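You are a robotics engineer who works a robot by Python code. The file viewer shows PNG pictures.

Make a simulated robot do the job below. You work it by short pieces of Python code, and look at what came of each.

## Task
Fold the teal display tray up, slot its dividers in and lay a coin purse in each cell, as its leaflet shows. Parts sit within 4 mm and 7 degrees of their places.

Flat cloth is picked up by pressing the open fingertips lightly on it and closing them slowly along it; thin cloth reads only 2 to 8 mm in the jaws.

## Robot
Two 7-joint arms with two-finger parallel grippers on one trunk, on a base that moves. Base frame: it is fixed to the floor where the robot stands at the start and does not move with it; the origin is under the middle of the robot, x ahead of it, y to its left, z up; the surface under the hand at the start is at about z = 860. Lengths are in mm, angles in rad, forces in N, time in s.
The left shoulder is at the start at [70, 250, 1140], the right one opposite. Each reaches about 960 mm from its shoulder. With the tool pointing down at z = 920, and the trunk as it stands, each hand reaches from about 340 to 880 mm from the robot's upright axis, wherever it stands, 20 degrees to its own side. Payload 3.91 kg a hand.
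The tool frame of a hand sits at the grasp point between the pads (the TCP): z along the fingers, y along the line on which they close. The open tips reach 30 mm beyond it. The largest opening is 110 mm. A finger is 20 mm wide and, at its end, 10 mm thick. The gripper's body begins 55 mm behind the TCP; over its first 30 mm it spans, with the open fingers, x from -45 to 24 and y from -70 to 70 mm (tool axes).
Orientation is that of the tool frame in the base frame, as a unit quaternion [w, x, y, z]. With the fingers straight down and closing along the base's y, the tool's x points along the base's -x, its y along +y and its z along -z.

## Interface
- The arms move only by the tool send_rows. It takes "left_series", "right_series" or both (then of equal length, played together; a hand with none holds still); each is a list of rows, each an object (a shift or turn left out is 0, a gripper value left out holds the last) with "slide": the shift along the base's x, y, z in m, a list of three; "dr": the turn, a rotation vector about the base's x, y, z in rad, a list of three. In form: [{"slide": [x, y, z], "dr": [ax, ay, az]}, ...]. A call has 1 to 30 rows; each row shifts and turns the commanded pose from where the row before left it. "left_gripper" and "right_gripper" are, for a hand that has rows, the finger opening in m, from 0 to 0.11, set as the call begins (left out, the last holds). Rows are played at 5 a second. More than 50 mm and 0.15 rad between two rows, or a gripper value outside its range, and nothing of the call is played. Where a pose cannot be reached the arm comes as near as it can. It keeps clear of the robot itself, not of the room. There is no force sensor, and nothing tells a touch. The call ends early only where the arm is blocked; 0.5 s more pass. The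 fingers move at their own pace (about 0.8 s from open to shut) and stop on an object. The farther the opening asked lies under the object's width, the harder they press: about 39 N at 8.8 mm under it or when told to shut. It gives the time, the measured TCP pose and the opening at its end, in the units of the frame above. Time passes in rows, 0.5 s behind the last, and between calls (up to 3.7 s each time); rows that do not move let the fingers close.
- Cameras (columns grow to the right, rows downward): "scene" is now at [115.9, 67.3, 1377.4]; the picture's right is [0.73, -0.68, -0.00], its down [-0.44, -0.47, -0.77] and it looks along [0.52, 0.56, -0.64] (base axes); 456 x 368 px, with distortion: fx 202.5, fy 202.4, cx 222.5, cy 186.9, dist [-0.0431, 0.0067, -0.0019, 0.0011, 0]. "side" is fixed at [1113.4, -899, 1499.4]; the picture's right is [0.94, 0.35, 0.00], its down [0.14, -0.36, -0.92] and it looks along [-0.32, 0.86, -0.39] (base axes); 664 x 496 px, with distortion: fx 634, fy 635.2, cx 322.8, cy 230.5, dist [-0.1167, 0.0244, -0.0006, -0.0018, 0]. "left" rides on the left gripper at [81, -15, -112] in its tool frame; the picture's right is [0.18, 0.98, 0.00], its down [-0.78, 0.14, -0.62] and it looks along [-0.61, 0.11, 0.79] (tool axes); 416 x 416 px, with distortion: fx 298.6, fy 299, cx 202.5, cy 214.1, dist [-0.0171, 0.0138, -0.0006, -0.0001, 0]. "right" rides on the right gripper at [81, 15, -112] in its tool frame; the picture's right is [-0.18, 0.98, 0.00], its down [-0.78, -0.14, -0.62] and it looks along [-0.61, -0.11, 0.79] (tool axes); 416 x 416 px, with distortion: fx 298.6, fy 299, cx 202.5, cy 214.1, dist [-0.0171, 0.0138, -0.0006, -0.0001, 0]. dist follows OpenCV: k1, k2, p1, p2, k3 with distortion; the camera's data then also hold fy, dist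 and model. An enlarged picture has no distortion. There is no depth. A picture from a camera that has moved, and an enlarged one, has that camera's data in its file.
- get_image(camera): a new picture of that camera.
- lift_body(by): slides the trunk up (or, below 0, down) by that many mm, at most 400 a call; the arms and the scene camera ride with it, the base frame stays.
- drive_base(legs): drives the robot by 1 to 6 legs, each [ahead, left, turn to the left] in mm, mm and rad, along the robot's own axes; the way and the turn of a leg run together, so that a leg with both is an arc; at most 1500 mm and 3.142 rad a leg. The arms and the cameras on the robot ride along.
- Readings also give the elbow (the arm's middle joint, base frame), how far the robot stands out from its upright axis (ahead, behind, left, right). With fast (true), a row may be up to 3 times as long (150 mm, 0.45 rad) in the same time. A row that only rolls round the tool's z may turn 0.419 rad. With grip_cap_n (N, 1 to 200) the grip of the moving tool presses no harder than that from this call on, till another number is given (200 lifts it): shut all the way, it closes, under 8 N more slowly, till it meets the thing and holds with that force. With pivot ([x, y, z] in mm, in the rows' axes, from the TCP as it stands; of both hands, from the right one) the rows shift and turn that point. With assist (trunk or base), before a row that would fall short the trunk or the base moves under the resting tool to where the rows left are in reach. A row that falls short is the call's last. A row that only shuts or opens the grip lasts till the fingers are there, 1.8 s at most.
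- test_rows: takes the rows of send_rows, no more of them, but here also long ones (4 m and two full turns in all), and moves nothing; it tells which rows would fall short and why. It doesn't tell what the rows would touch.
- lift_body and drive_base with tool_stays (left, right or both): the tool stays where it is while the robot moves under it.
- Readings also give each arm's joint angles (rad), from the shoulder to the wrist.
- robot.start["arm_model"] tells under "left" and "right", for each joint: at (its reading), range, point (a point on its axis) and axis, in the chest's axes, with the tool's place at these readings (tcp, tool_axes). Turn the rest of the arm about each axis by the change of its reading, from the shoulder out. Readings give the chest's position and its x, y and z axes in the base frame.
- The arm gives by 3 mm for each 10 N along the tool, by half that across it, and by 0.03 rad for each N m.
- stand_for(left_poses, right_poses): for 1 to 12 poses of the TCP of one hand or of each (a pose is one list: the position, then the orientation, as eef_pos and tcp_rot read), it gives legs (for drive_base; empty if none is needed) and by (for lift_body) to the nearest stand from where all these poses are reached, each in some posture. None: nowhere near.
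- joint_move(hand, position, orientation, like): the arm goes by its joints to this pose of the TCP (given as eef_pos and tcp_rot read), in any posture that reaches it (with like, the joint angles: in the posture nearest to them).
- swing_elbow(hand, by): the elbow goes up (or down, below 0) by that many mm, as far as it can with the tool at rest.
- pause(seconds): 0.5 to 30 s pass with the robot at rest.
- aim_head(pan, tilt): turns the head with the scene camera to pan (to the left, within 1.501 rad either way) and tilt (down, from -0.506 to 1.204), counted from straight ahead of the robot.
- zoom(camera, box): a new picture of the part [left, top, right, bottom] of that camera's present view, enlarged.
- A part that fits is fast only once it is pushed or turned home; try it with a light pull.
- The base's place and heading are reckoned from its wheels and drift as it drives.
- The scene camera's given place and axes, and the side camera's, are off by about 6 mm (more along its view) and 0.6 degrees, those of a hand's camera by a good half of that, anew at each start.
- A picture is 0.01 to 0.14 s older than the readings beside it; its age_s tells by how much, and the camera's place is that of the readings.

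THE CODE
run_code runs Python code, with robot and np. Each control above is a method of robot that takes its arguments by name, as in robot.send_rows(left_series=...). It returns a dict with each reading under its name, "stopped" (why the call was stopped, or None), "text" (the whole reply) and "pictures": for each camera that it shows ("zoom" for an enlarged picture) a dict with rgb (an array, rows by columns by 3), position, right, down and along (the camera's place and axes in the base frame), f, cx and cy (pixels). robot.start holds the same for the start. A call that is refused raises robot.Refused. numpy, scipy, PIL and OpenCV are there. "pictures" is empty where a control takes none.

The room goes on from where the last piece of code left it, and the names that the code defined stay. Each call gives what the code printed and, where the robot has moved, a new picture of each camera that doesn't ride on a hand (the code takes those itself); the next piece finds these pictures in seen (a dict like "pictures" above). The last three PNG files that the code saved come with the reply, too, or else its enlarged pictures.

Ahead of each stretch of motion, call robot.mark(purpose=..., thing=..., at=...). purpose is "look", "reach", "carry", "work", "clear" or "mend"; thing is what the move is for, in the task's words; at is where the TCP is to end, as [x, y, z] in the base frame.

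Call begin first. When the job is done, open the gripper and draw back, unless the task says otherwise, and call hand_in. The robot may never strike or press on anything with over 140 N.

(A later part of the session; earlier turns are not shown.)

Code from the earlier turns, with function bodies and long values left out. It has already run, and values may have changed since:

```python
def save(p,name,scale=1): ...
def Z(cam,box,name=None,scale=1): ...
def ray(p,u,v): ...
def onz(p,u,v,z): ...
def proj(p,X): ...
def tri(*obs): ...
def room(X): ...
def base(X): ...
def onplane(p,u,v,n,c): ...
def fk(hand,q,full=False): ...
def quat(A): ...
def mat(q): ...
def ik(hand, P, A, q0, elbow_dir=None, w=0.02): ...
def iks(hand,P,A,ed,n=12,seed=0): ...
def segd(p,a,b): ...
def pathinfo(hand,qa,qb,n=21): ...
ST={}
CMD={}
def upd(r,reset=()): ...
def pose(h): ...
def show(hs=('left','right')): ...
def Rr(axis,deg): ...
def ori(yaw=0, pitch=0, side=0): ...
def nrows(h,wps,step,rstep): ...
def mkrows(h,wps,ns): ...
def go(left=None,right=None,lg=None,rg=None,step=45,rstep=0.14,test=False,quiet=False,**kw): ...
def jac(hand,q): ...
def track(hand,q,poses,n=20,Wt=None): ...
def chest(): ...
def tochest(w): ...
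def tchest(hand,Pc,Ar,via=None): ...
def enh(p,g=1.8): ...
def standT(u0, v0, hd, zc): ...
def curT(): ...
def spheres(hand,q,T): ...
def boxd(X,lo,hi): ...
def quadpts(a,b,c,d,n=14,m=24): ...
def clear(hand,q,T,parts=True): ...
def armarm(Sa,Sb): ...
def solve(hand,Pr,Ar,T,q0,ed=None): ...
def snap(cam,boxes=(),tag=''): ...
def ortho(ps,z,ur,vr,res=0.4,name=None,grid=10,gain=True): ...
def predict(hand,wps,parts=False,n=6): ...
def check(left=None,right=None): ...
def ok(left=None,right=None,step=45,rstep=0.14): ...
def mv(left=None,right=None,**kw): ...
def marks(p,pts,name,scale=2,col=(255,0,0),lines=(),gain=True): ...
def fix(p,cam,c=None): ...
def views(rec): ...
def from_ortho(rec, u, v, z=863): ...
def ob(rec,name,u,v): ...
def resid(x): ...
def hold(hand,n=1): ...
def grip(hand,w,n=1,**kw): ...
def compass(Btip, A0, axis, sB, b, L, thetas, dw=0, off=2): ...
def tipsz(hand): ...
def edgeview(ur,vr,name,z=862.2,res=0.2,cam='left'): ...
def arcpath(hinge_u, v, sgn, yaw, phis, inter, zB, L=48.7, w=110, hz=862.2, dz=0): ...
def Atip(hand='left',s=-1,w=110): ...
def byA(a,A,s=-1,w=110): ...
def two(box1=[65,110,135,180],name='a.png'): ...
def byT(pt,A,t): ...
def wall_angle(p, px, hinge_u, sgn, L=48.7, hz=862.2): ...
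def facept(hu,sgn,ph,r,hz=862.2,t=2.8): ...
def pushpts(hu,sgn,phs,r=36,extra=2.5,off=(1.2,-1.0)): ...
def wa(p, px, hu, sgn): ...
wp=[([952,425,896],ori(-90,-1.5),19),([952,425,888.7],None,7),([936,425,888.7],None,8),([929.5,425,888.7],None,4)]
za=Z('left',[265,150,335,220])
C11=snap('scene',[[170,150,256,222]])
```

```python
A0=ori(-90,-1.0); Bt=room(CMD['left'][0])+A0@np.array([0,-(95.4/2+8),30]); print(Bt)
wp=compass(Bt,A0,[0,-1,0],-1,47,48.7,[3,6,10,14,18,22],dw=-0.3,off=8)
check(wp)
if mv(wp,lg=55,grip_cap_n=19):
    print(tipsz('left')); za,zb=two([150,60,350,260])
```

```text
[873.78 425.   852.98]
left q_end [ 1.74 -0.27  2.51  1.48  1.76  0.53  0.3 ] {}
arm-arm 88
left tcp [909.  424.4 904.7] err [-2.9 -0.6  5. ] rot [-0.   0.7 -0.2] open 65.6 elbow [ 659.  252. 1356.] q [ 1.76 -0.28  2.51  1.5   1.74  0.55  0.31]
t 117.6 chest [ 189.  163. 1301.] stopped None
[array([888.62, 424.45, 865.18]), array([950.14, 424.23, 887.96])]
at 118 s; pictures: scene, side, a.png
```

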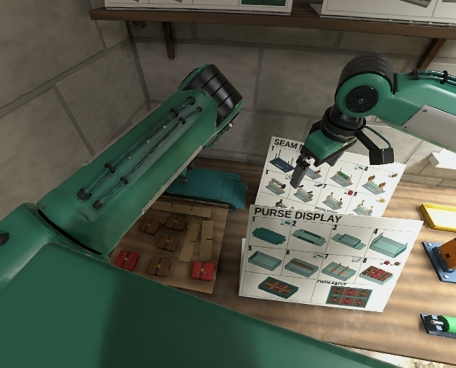

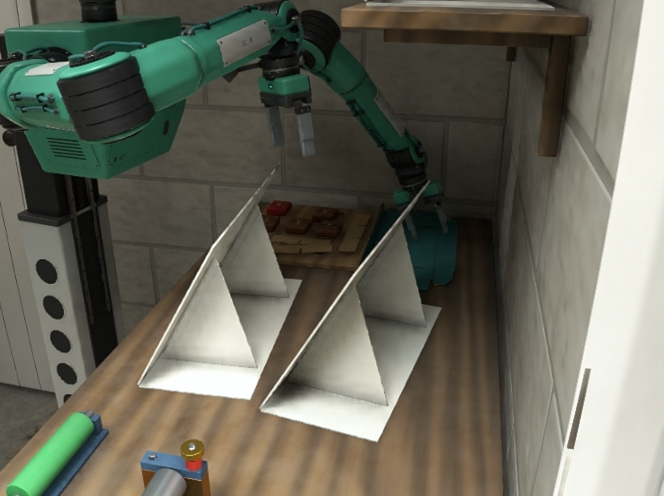

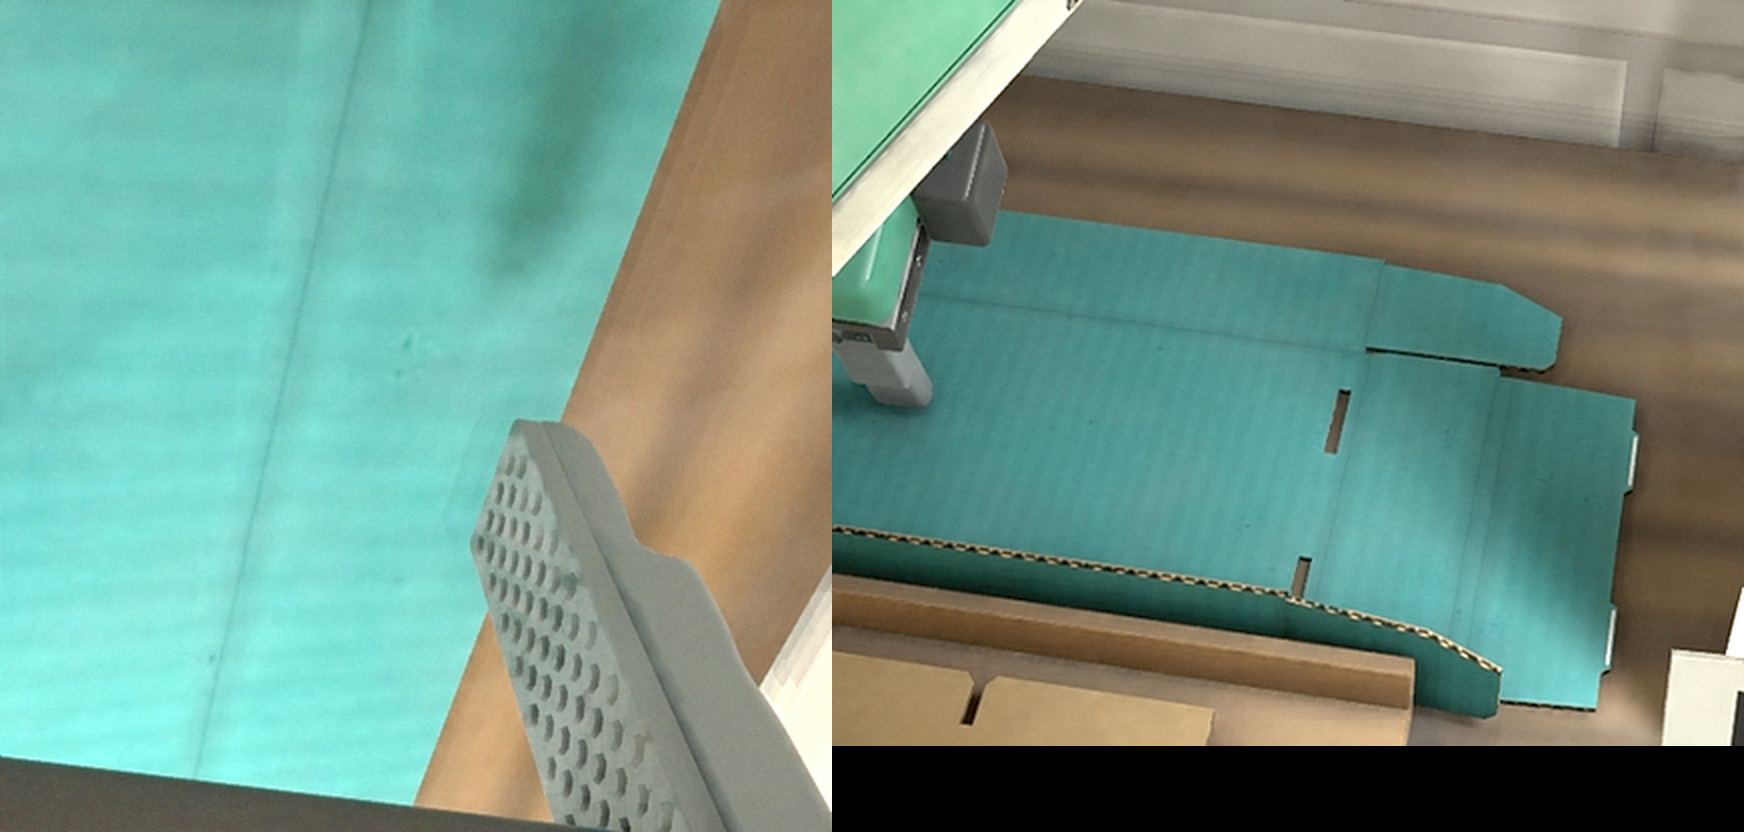

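```python
p=fix(za,'left'); print(room(onz(p,290/2,350/2,862.2)),room(onz(p,588/2,350/2,862.2)),room(p['position']))
C11=snap('scene',[[170,150,256,222]]); ortho(views(C11),862.2,(760,1030),(140,420),0.3,'b.png')
z2=Z('side',[415,240,485,300]); save(enh(z2),'c.png',1.5)
```

```text
[933.72 429.42 862.2 ] [984.5  429.32 862.2 ] [ 857.06  500.69 1003.4 ]
at 118 s; pictures: b.png, c.png
```

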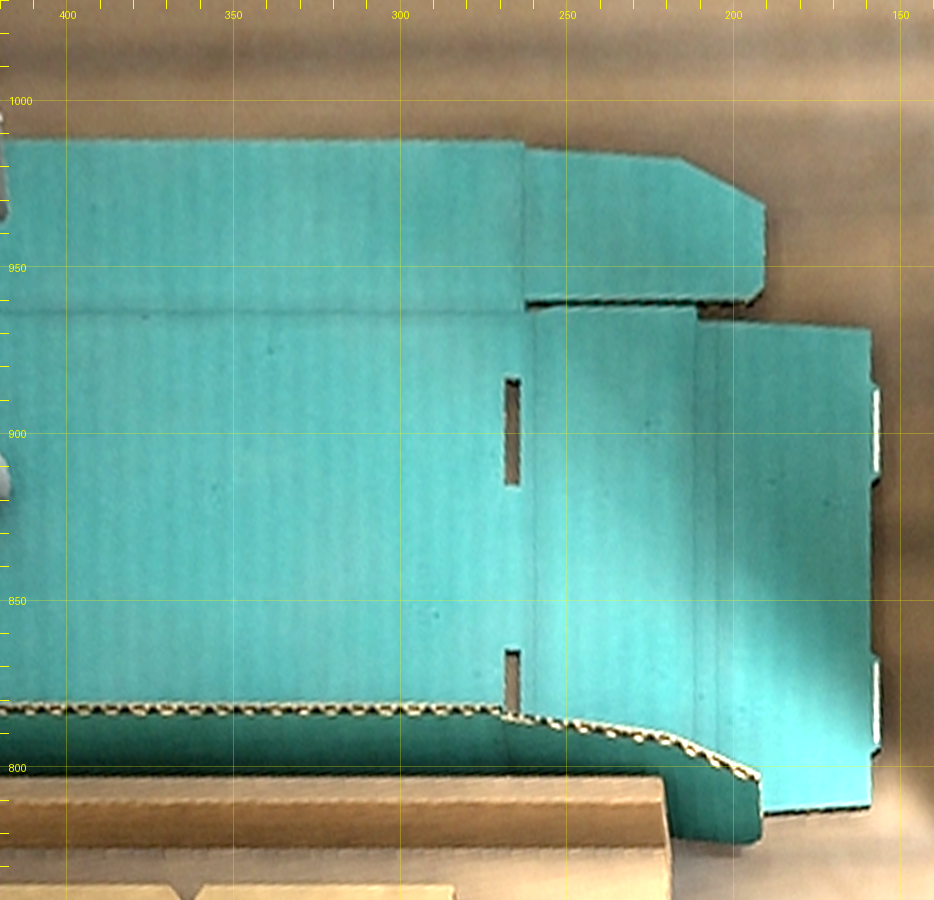

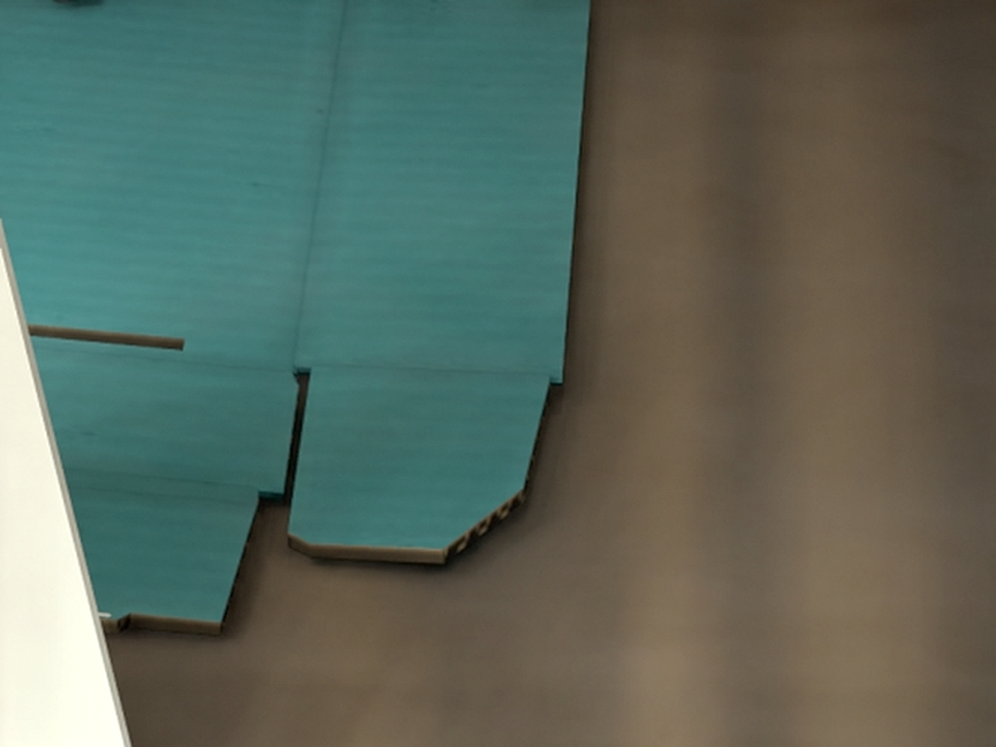

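```python
robot.mark(purpose='mend',thing='far long wall of the display tray',at=list(base([932,425,882])))
go([([918,425,915],ori(-90,14))],lg=ST['left_opening']+4,grip_cap_n=200,quiet=True,step=18)
wp=[([944,425,903],ori(-90,-1.5),14),([944,425,888.7],None,7),([936,425,888.7],None,8),([929.5,425,888.7],None,4),([930,425,882],ori(-90,-1.0),4)]
if mv(wp,lg=110):
    print(tipsz('left'))
    robot.mark(purpose='work',thing='far long wall of the display tray',at=list(base([910,425,900])))
    grip('left',70,n=1,grip_cap_n=18); print(tipsz('left'))
    za,zb=two([265,150,335,220])
```

```text
left tcp [929.9 425.2 890.7] err [-0.1  0.2  8.7] rot [ 0.3  0.3 -0. ] open 109.2 elbow [ 669.  275. 1293.] q [ 1.58 -0.24  2.29  1.1   1.17  0.96  0.98]
t 121.3 chest [ 191.  163. 1302.] stopped None
[array([874.63, 425.35, 861.93]), array([983.81, 425.35, 859.49])]
left tcp [933.7 424.2 891.2] err [ 3.7 -0.8  9.2] rot [ 0.2  0.2 -0.2] open 90.3 elbow [ 668.  273. 1292.] q [ 1.58 -0.23  2.29  1.09  1.17  0.97  0.99]
t 126.5 chest [ 191.  164. 1301.] stopped None
[array([887.91, 424.45, 862.16]), array([978.19, 424.07, 860.26])]
at 127 s; pictures: scene, side, a.png
```

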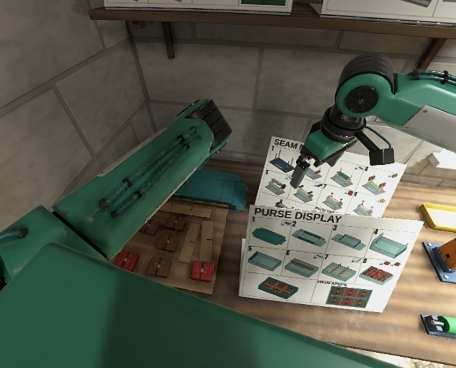

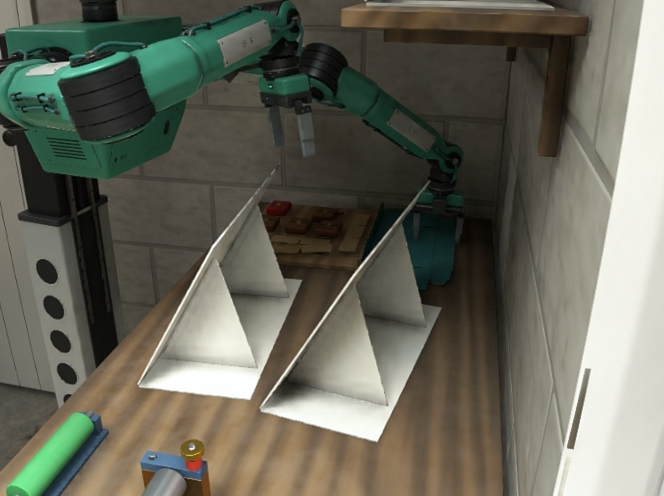

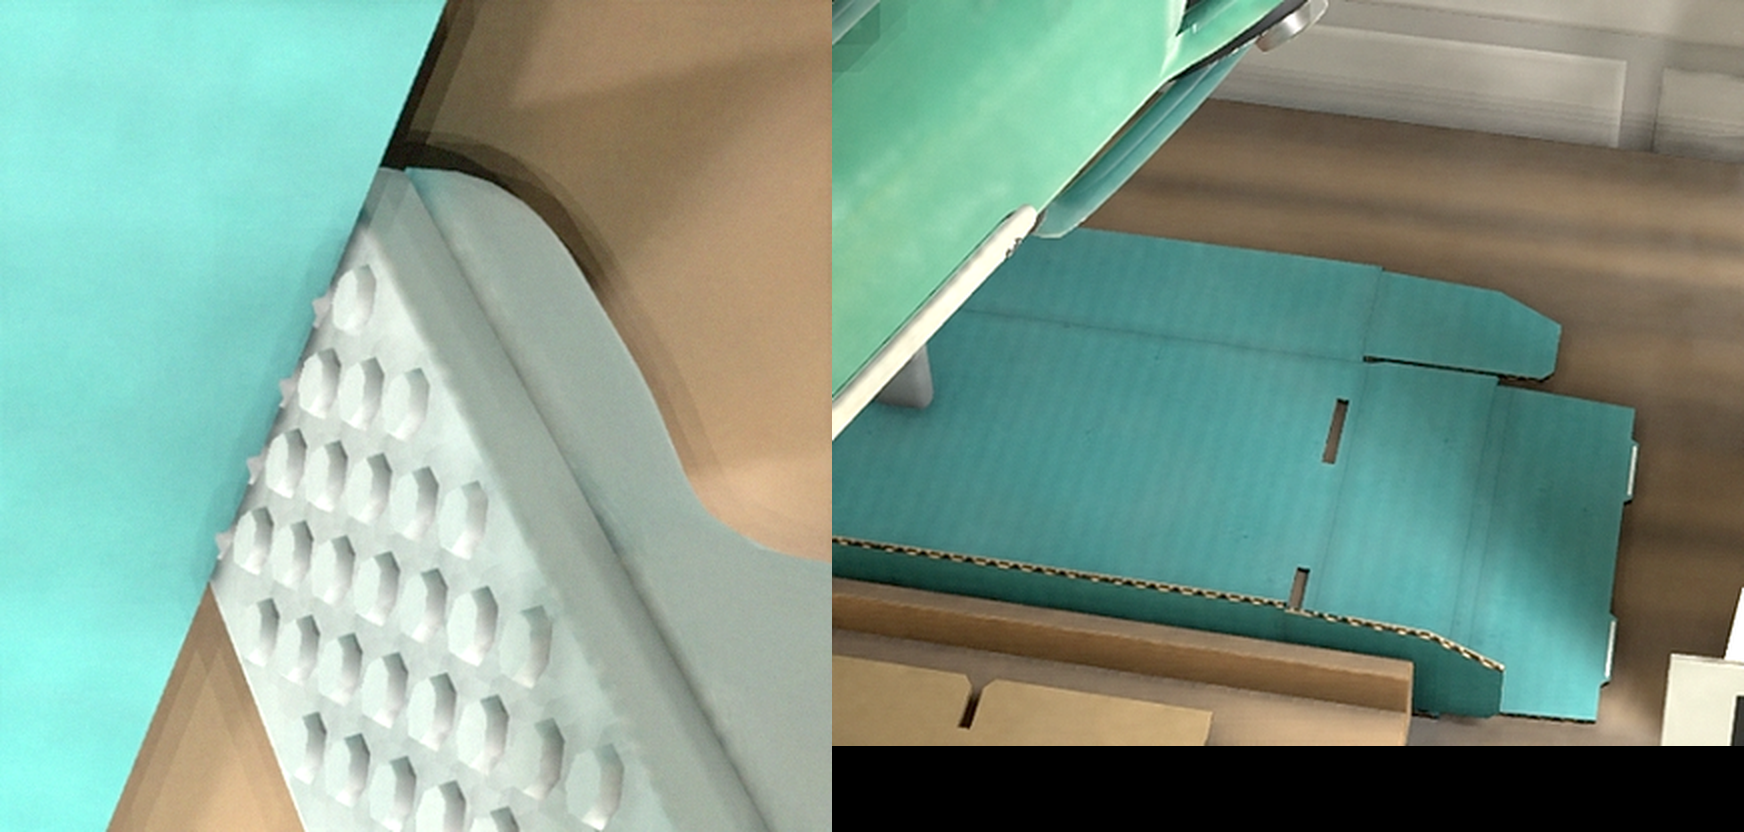

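```python
A0=ori(-90,-1.0); Bt=room(CMD['left'][0])+A0@np.array([0,-(90/2+8),30]); print(Bt)
wp=compass(Bt,A0,[0,-1,0],-1,41,48.7,[4,8,12,16,20,24],dw=0.3,off=8)
if mv(wp,lg=45,grip_cap_n=18):
    print(tipsz('left')); za,zb=two([150,60,350,260])
```

```text
[876.48 425.   852.93]
left tcp [911.2 425.9 903.1] err [0.6 0.9 3.1] rot [ 0.  -0.1  0.1] open 46.7 elbow [ 657.  252. 1358.] q [ 1.75 -0.28  2.51  1.52  1.88  0.53  0.18]
t 132.0 chest [ 191.  163. 1303.] stopped None
[array([901.52, 425.9 , 866.34]), array([944.46, 425.96, 884.69])]
at 132 s; pictures: scene, side, a.png
```

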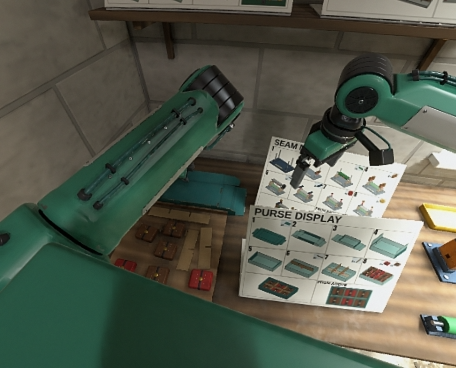

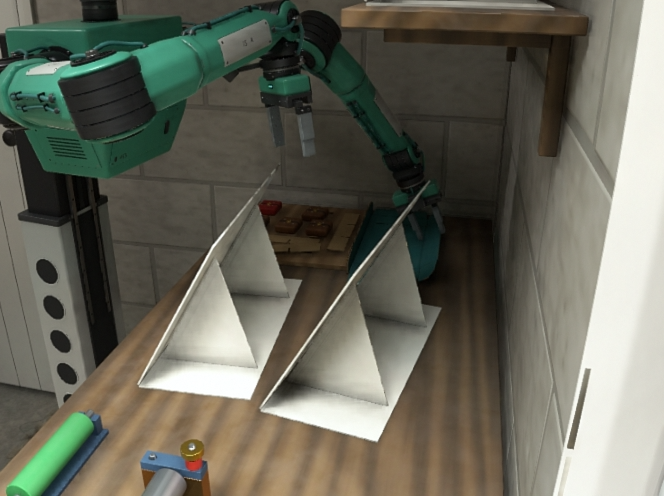

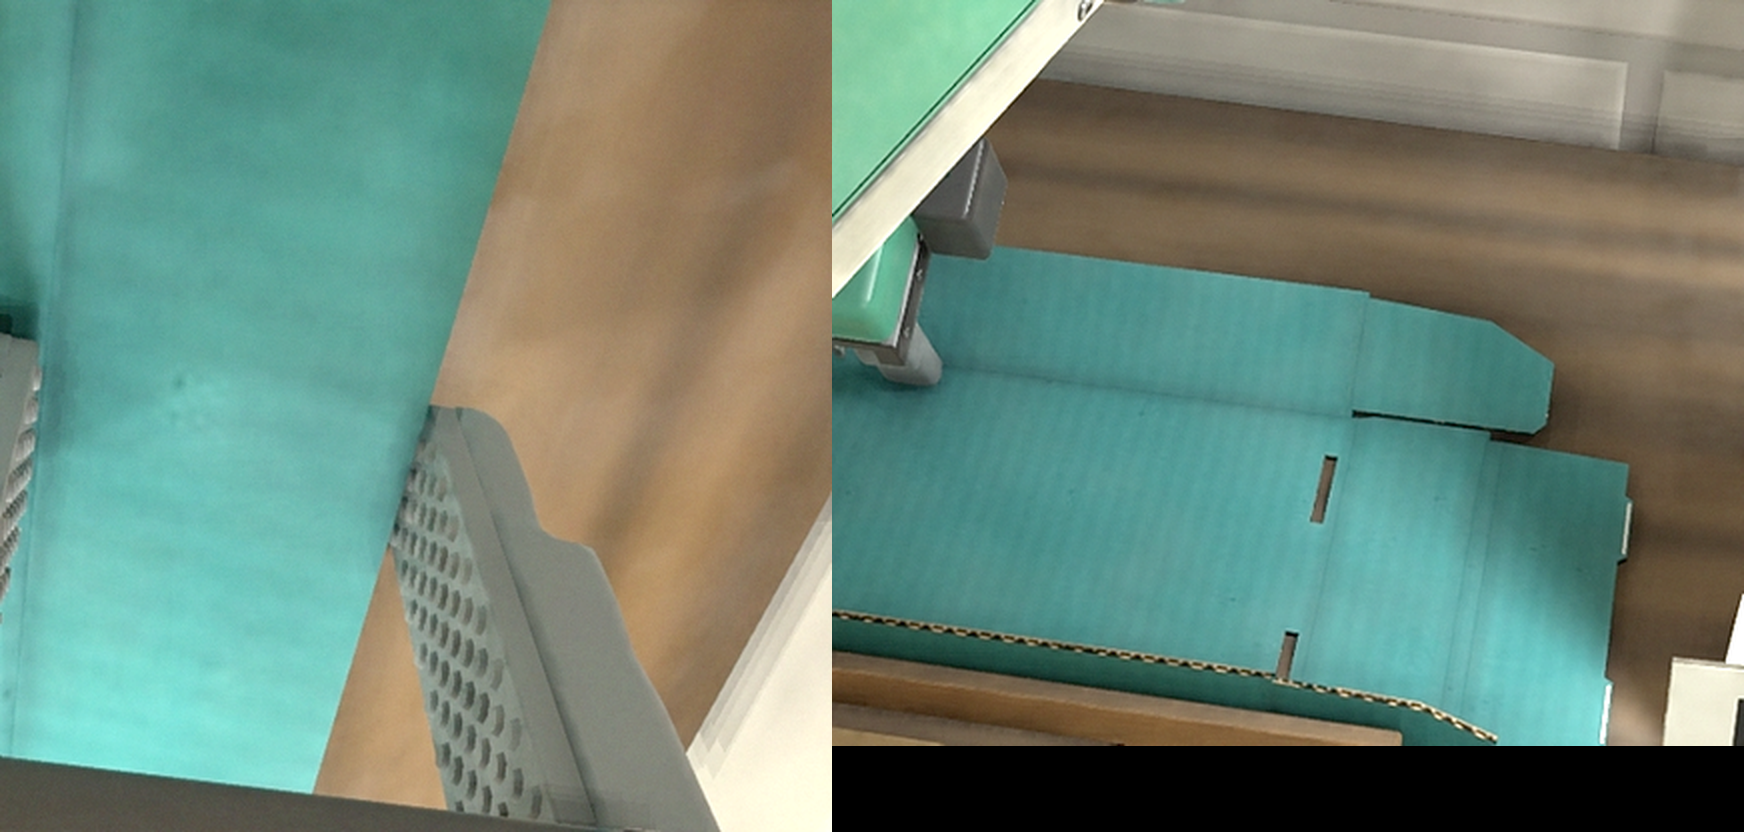

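```python
C12=snap('scene',[[170,160,256,232],[120,200,230,300]]); ortho(views(C12)[:2],862.2,(720,1000),(140,420),0.3,'a.png')
p=fix(za,'left'); hu=room(onz(p,48/2,300/2,862.2))[0]; print(hu,wall_angle(p,(455/2,300/2),hu,-1))
save(enh(C12['zooms'][1]),'b.png',2)
A0=CMD['left'][1]
for th in (35,42,48):
    A=ori(-90,th); print(th,ok([byT([899,425,860],A,[0,-(45/2+4),30])]))
for lam in (20,25,30):
    A=ori(-90,-lam); print(lam,ok([([925,425,930],ori(-90,0)),byT([922,425,880],A,[0,0,30])]))
```

```text
901.4762225297046 [np.float64(50.4), np.float64(26.8)]
35 True
42 True
48 True
20 True
25 True
30 True
at 132 s; pictures: scene, side, a.png, b.png
```

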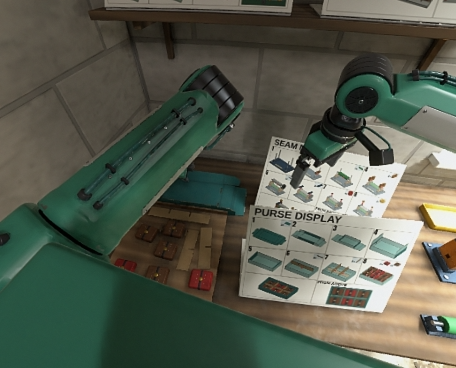

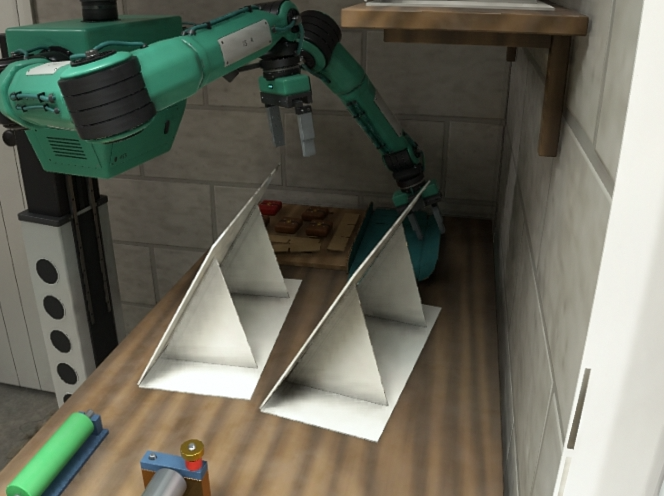

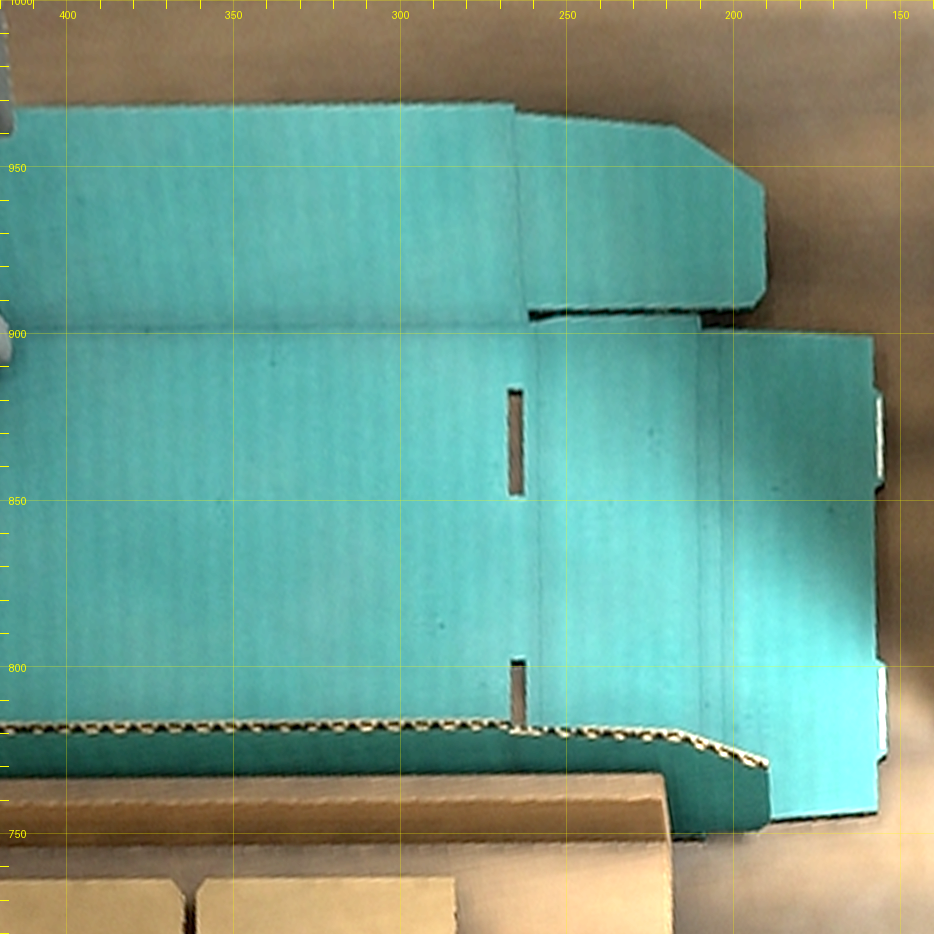

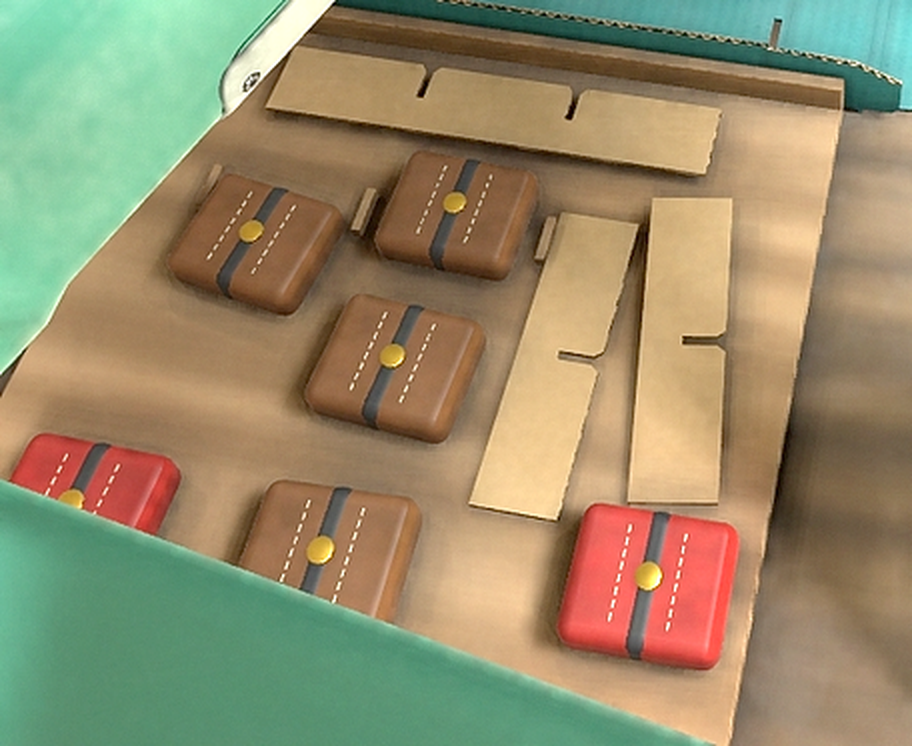

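```python
robot.mark(purpose='work',thing='far long wall of the display tray',at=list(base([922,425,882])))
go([([913,425,909],None)],lg=38,grip_cap_n=5,quiet=True,step=10)
wp=[([915,425,915],ori(-90,10)),([903,425,900],ori(-90,0.5),12),([903,425,882.5],None,9),([925,425,882.5],None,8)]
if mv(wp,lg=110,grip_cap_n=200):
    print(tipsz('left')); L13=edgeview((820,1020),(330,530),'b.png',res=0.25); za,zb=two([216,60,416,260])
```

```text
left tcp [922.2 425.8 891.7] err [-2.8  0.8  9.2] rot [ 0.1  1.8 -0. ] open 110.0 elbow [ 666.  267. 1293.] q [ 1.59 -0.24  2.3   1.13  1.17  0.95  0.96]
t 135.1 chest [ 188.  163. 1302.] stopped None
[array([866.54, 425.87, 862.95]), array([976.51, 425.87, 860.47])]
at 135 s; pictures: scene, side, b.png, a.png
```

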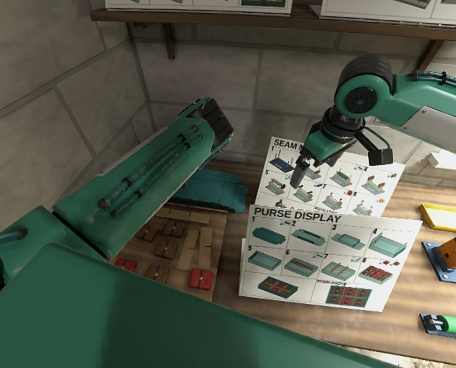

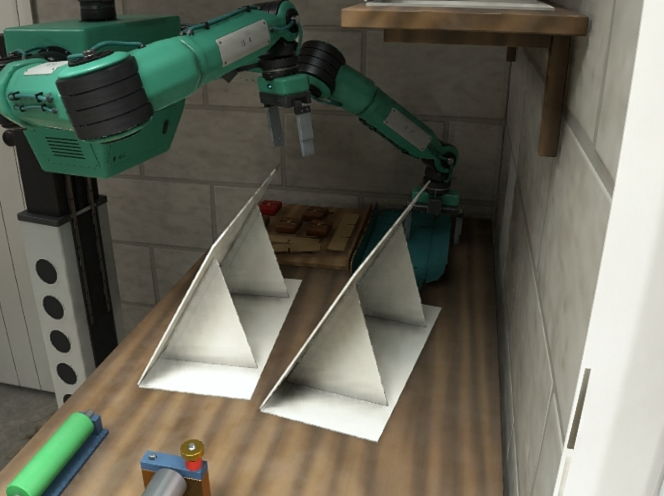

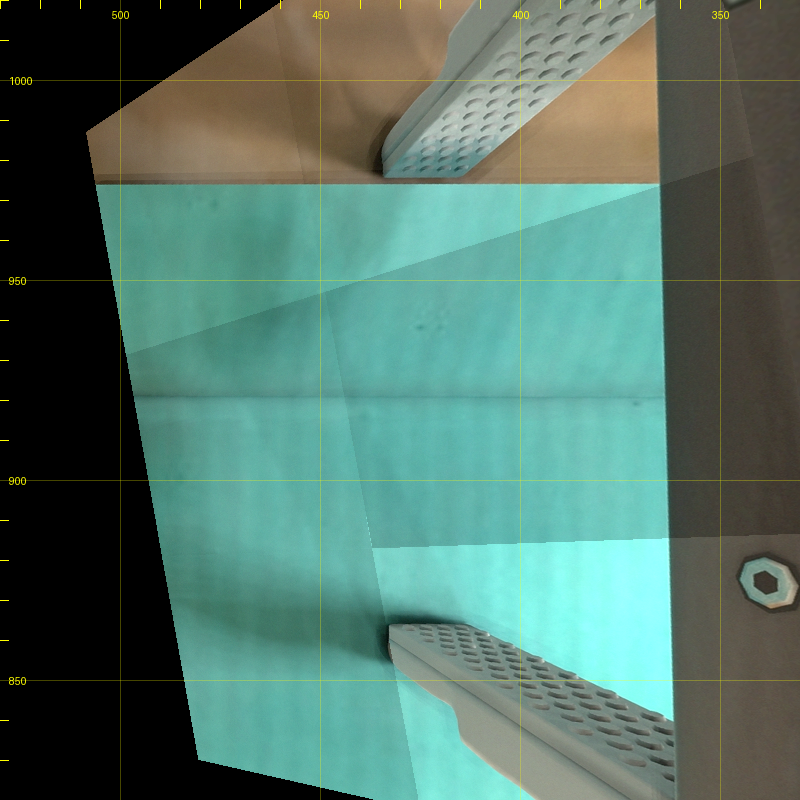

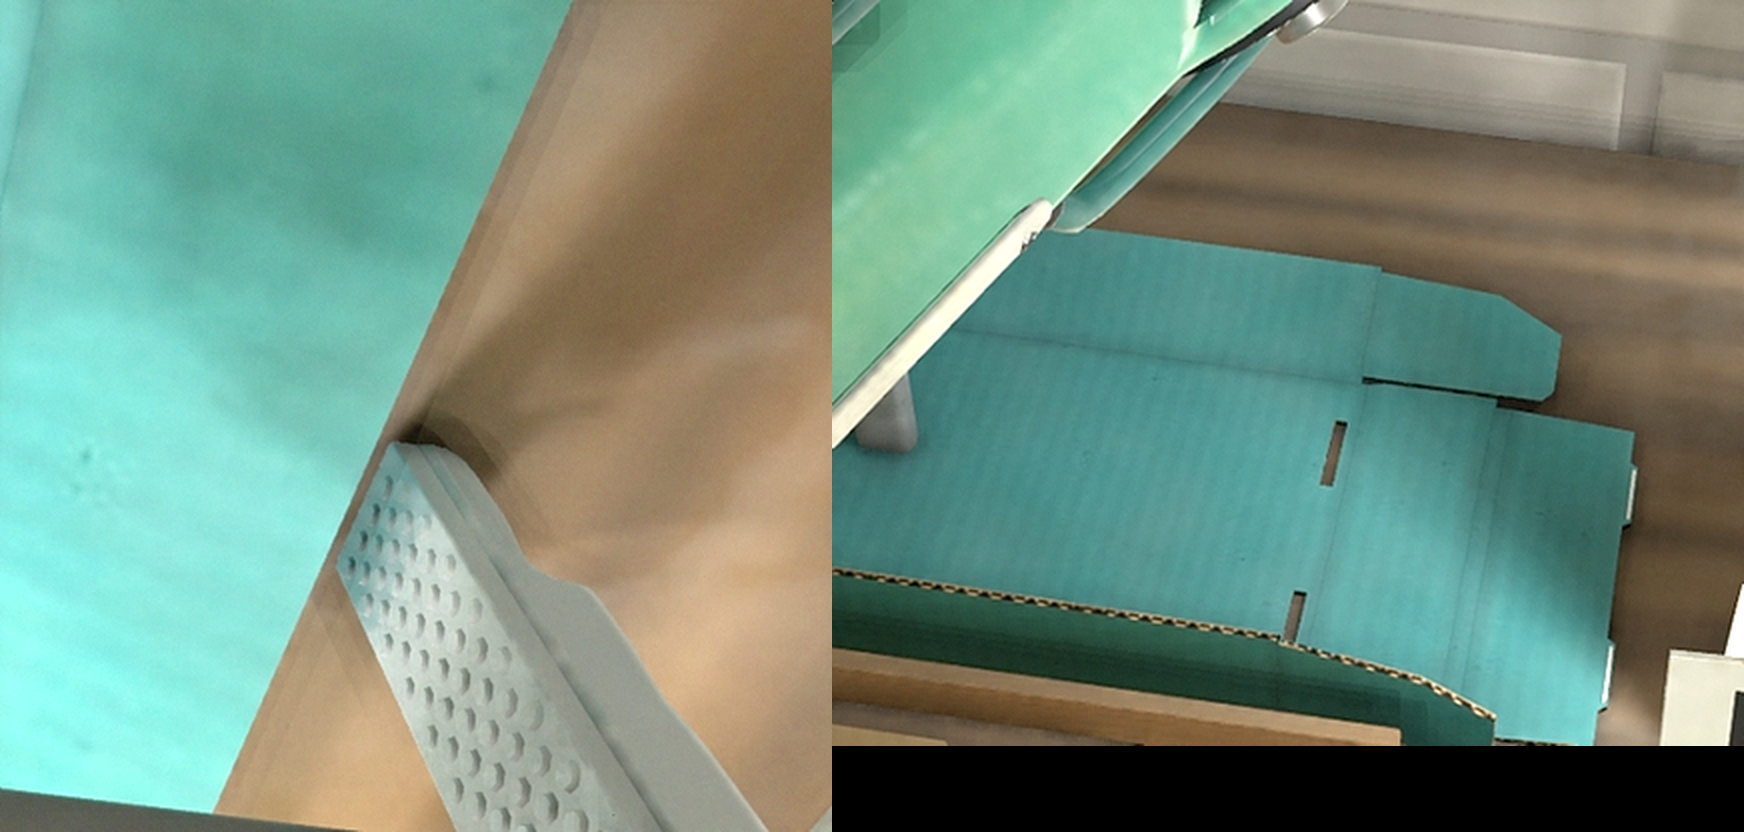

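```python
grip('left',80,n=1,grip_cap_n=12); print(tipsz('left'))
za,zb=two([216,60,416,260])
```

```text
left tcp [925.8 425.8 892.9] err [ 0.8  0.8 10.4] rot [0.1 0.9 0.1] open 89.1 elbow [ 665.  267. 1298.] q [ 1.59 -0.24  2.31  1.13  1.18  0.94  0.96]
t 140.2 chest [ 190.  164. 1302.] stopped None
[array([881.08, 425.8 , 863.21]), array([970.17, 425.92, 862.59])]
at 140 s; pictures: scene, side, a.png
```

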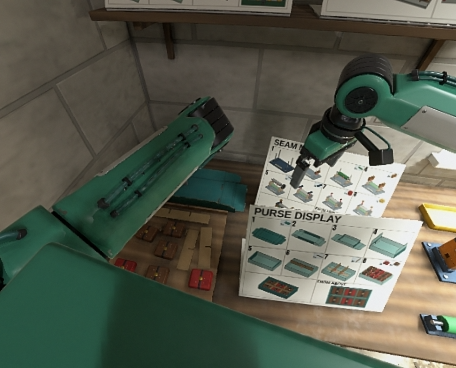

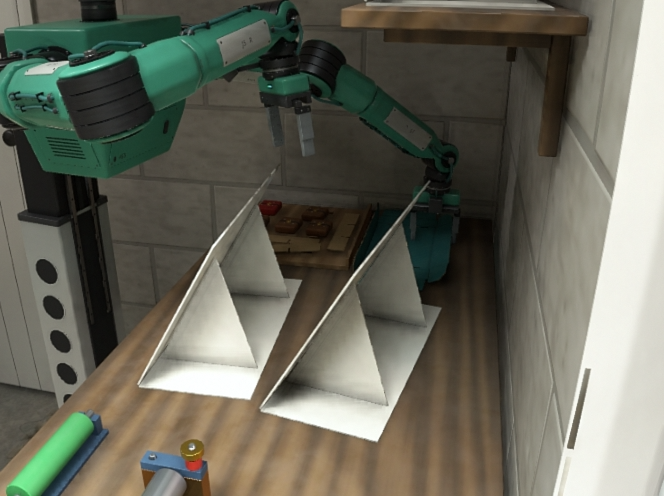

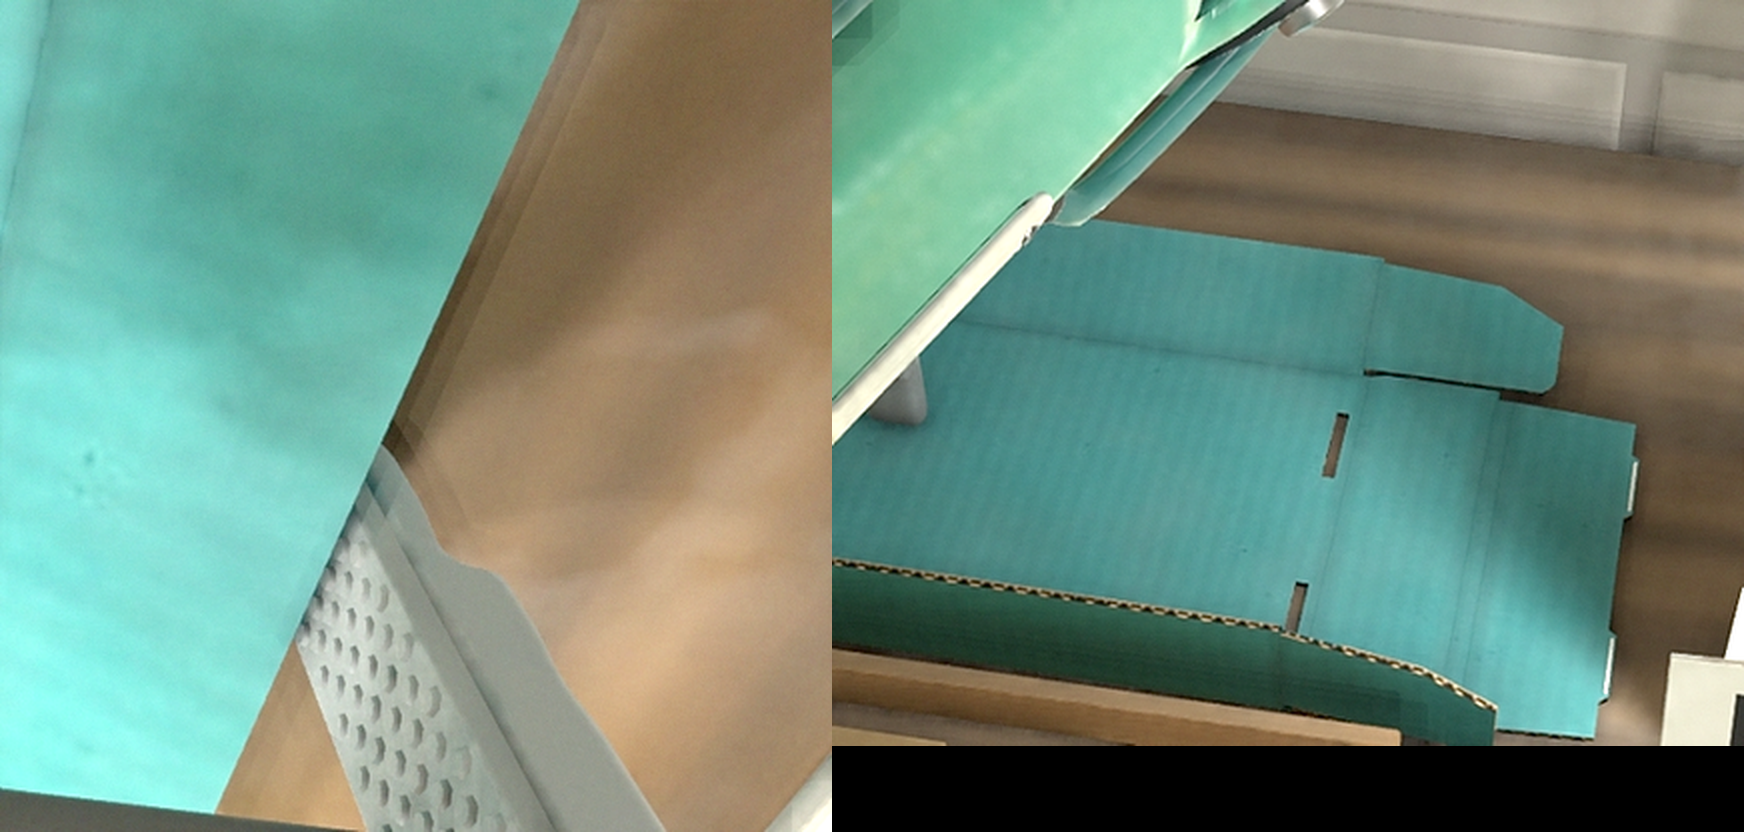

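```python
def compass2(Bt,yaw,sgn,sB,b,d,phis,L=48.7,off=8):
    out=[]
    for ph in phis:
        f=np.radians(ph); E=np.array([b+L*np.cos(f),L*np.sin(f)]); w=np.sqrt(E@E-d*d); th=np.degrees(np.arctan2(E[1],E[0])-np.arctan2(d,w))
        A=ori(yaw,-sgn*th); out.append((np.array(Bt)-A@np.array([0,sB*(w/2+off),30]),A)); 
    print('end roll',th,'w',w); return out
A0=CMD['left'][1]; Bt=room(CMD['left'][0]+A0@np.array([0,-(81/2+8),30])); print(Bt)
wp=compass2(Bt,-90,-1,-1,34,11,[22,30,38,46,53,60,66,72])
if mv(wp,lg=50,grip_cap_n=9):
    print(tipsz('left')); za,zb=two([150,60,350,260])
```

```text
[876.76 425.   852.08]
end roll 33.974309481157036 w 66.55847563287546
left tcp [893.1 425.9 911.8] err [-1.1  0.9 11.8] rot [ 0.1 -0.  -0.3] open 68.9 elbow [ 642.  220. 1340.] q [ 1.72 -0.38  2.45  1.67  2.41  0.65 -0.23]
t 144.6 chest [ 189.  163. 1298.] stopped None
[array([881.3 , 426.02, 867.67]), array([938.44, 425.67, 906.17])]
at 145 s; pictures: scene, side, a.png
```

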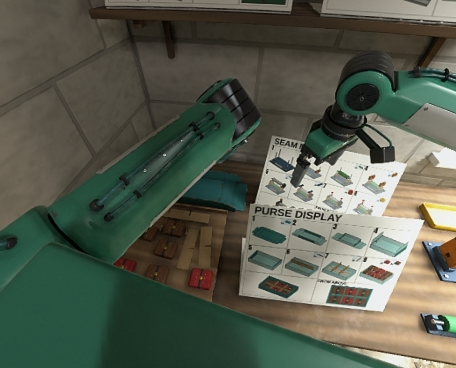

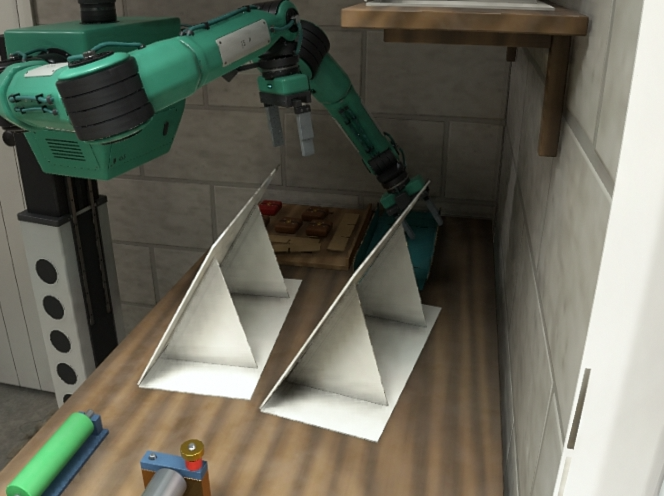

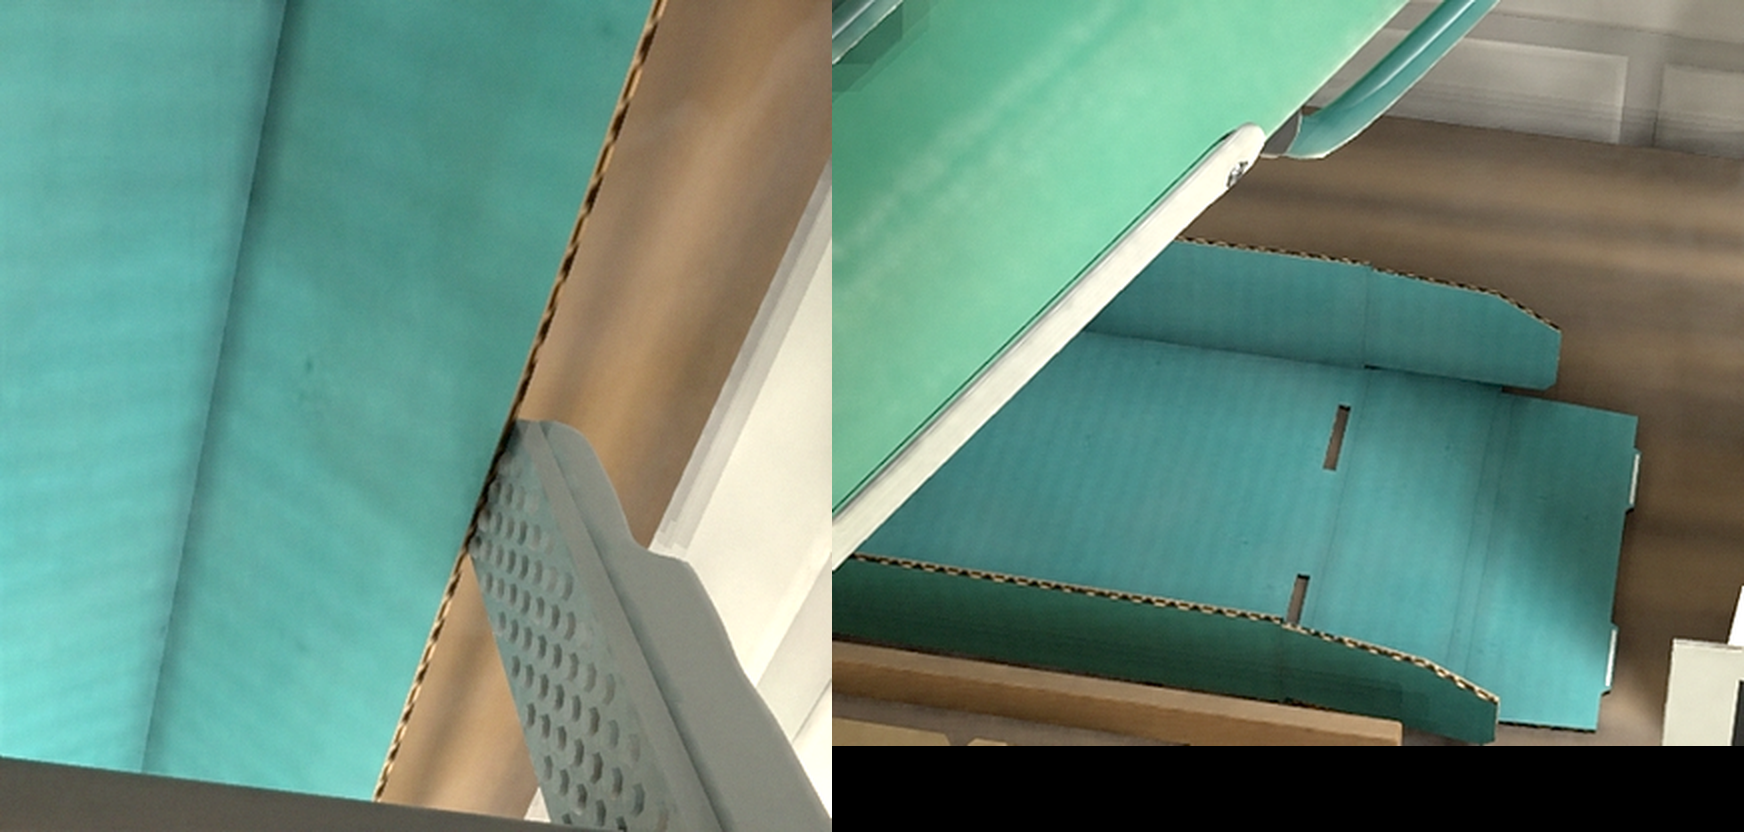

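```python
r=robot.pause(seconds=2.0); upd(r); show(('left',))
za=Z('left',[150,60,350,260]); save(za,'b.png',2); ZF1=za
go([([896,425,915],None)],lg=ST['left_opening']+5,grip_cap_n=200,quiet=True,step=16)
wp=[([925,425,918],ori(-90,15)),([945,425,908],ori(-90,-10))]
if mv(wp,lg=85):
    print(tipsz('left')); za,zb=two([150,60,350,260])
```

```text
left tcp [894.6 425.6 911.4] err [ 0.3  0.6 11.4] rot [ 0.  -0.2 -0. ] open 67.7 elbow [ 643.  218. 1336.] q [ 1.72 -0.38  2.44  1.67  2.41  0.65 -0.23]
t 148.7 chest [ 189.  163. 1298.] stopped None
left tcp [944.6 426.1 909.7] err [-0.4  1.1  1.7] rot [ 0.1 -0.2 -0.1] open 85.4 elbow [ 674.  300. 1280.] q [ 1.55 -0.17  2.25  0.9   1.04  1.19  1.14]
t 152.1 chest [ 191.  164. 1300.] stopped None
[array([897.38, 426.24, 887.43]), array([981.52, 426.18, 872.85])]
at 152 s; pictures: scene, side, b.png, a.png
```

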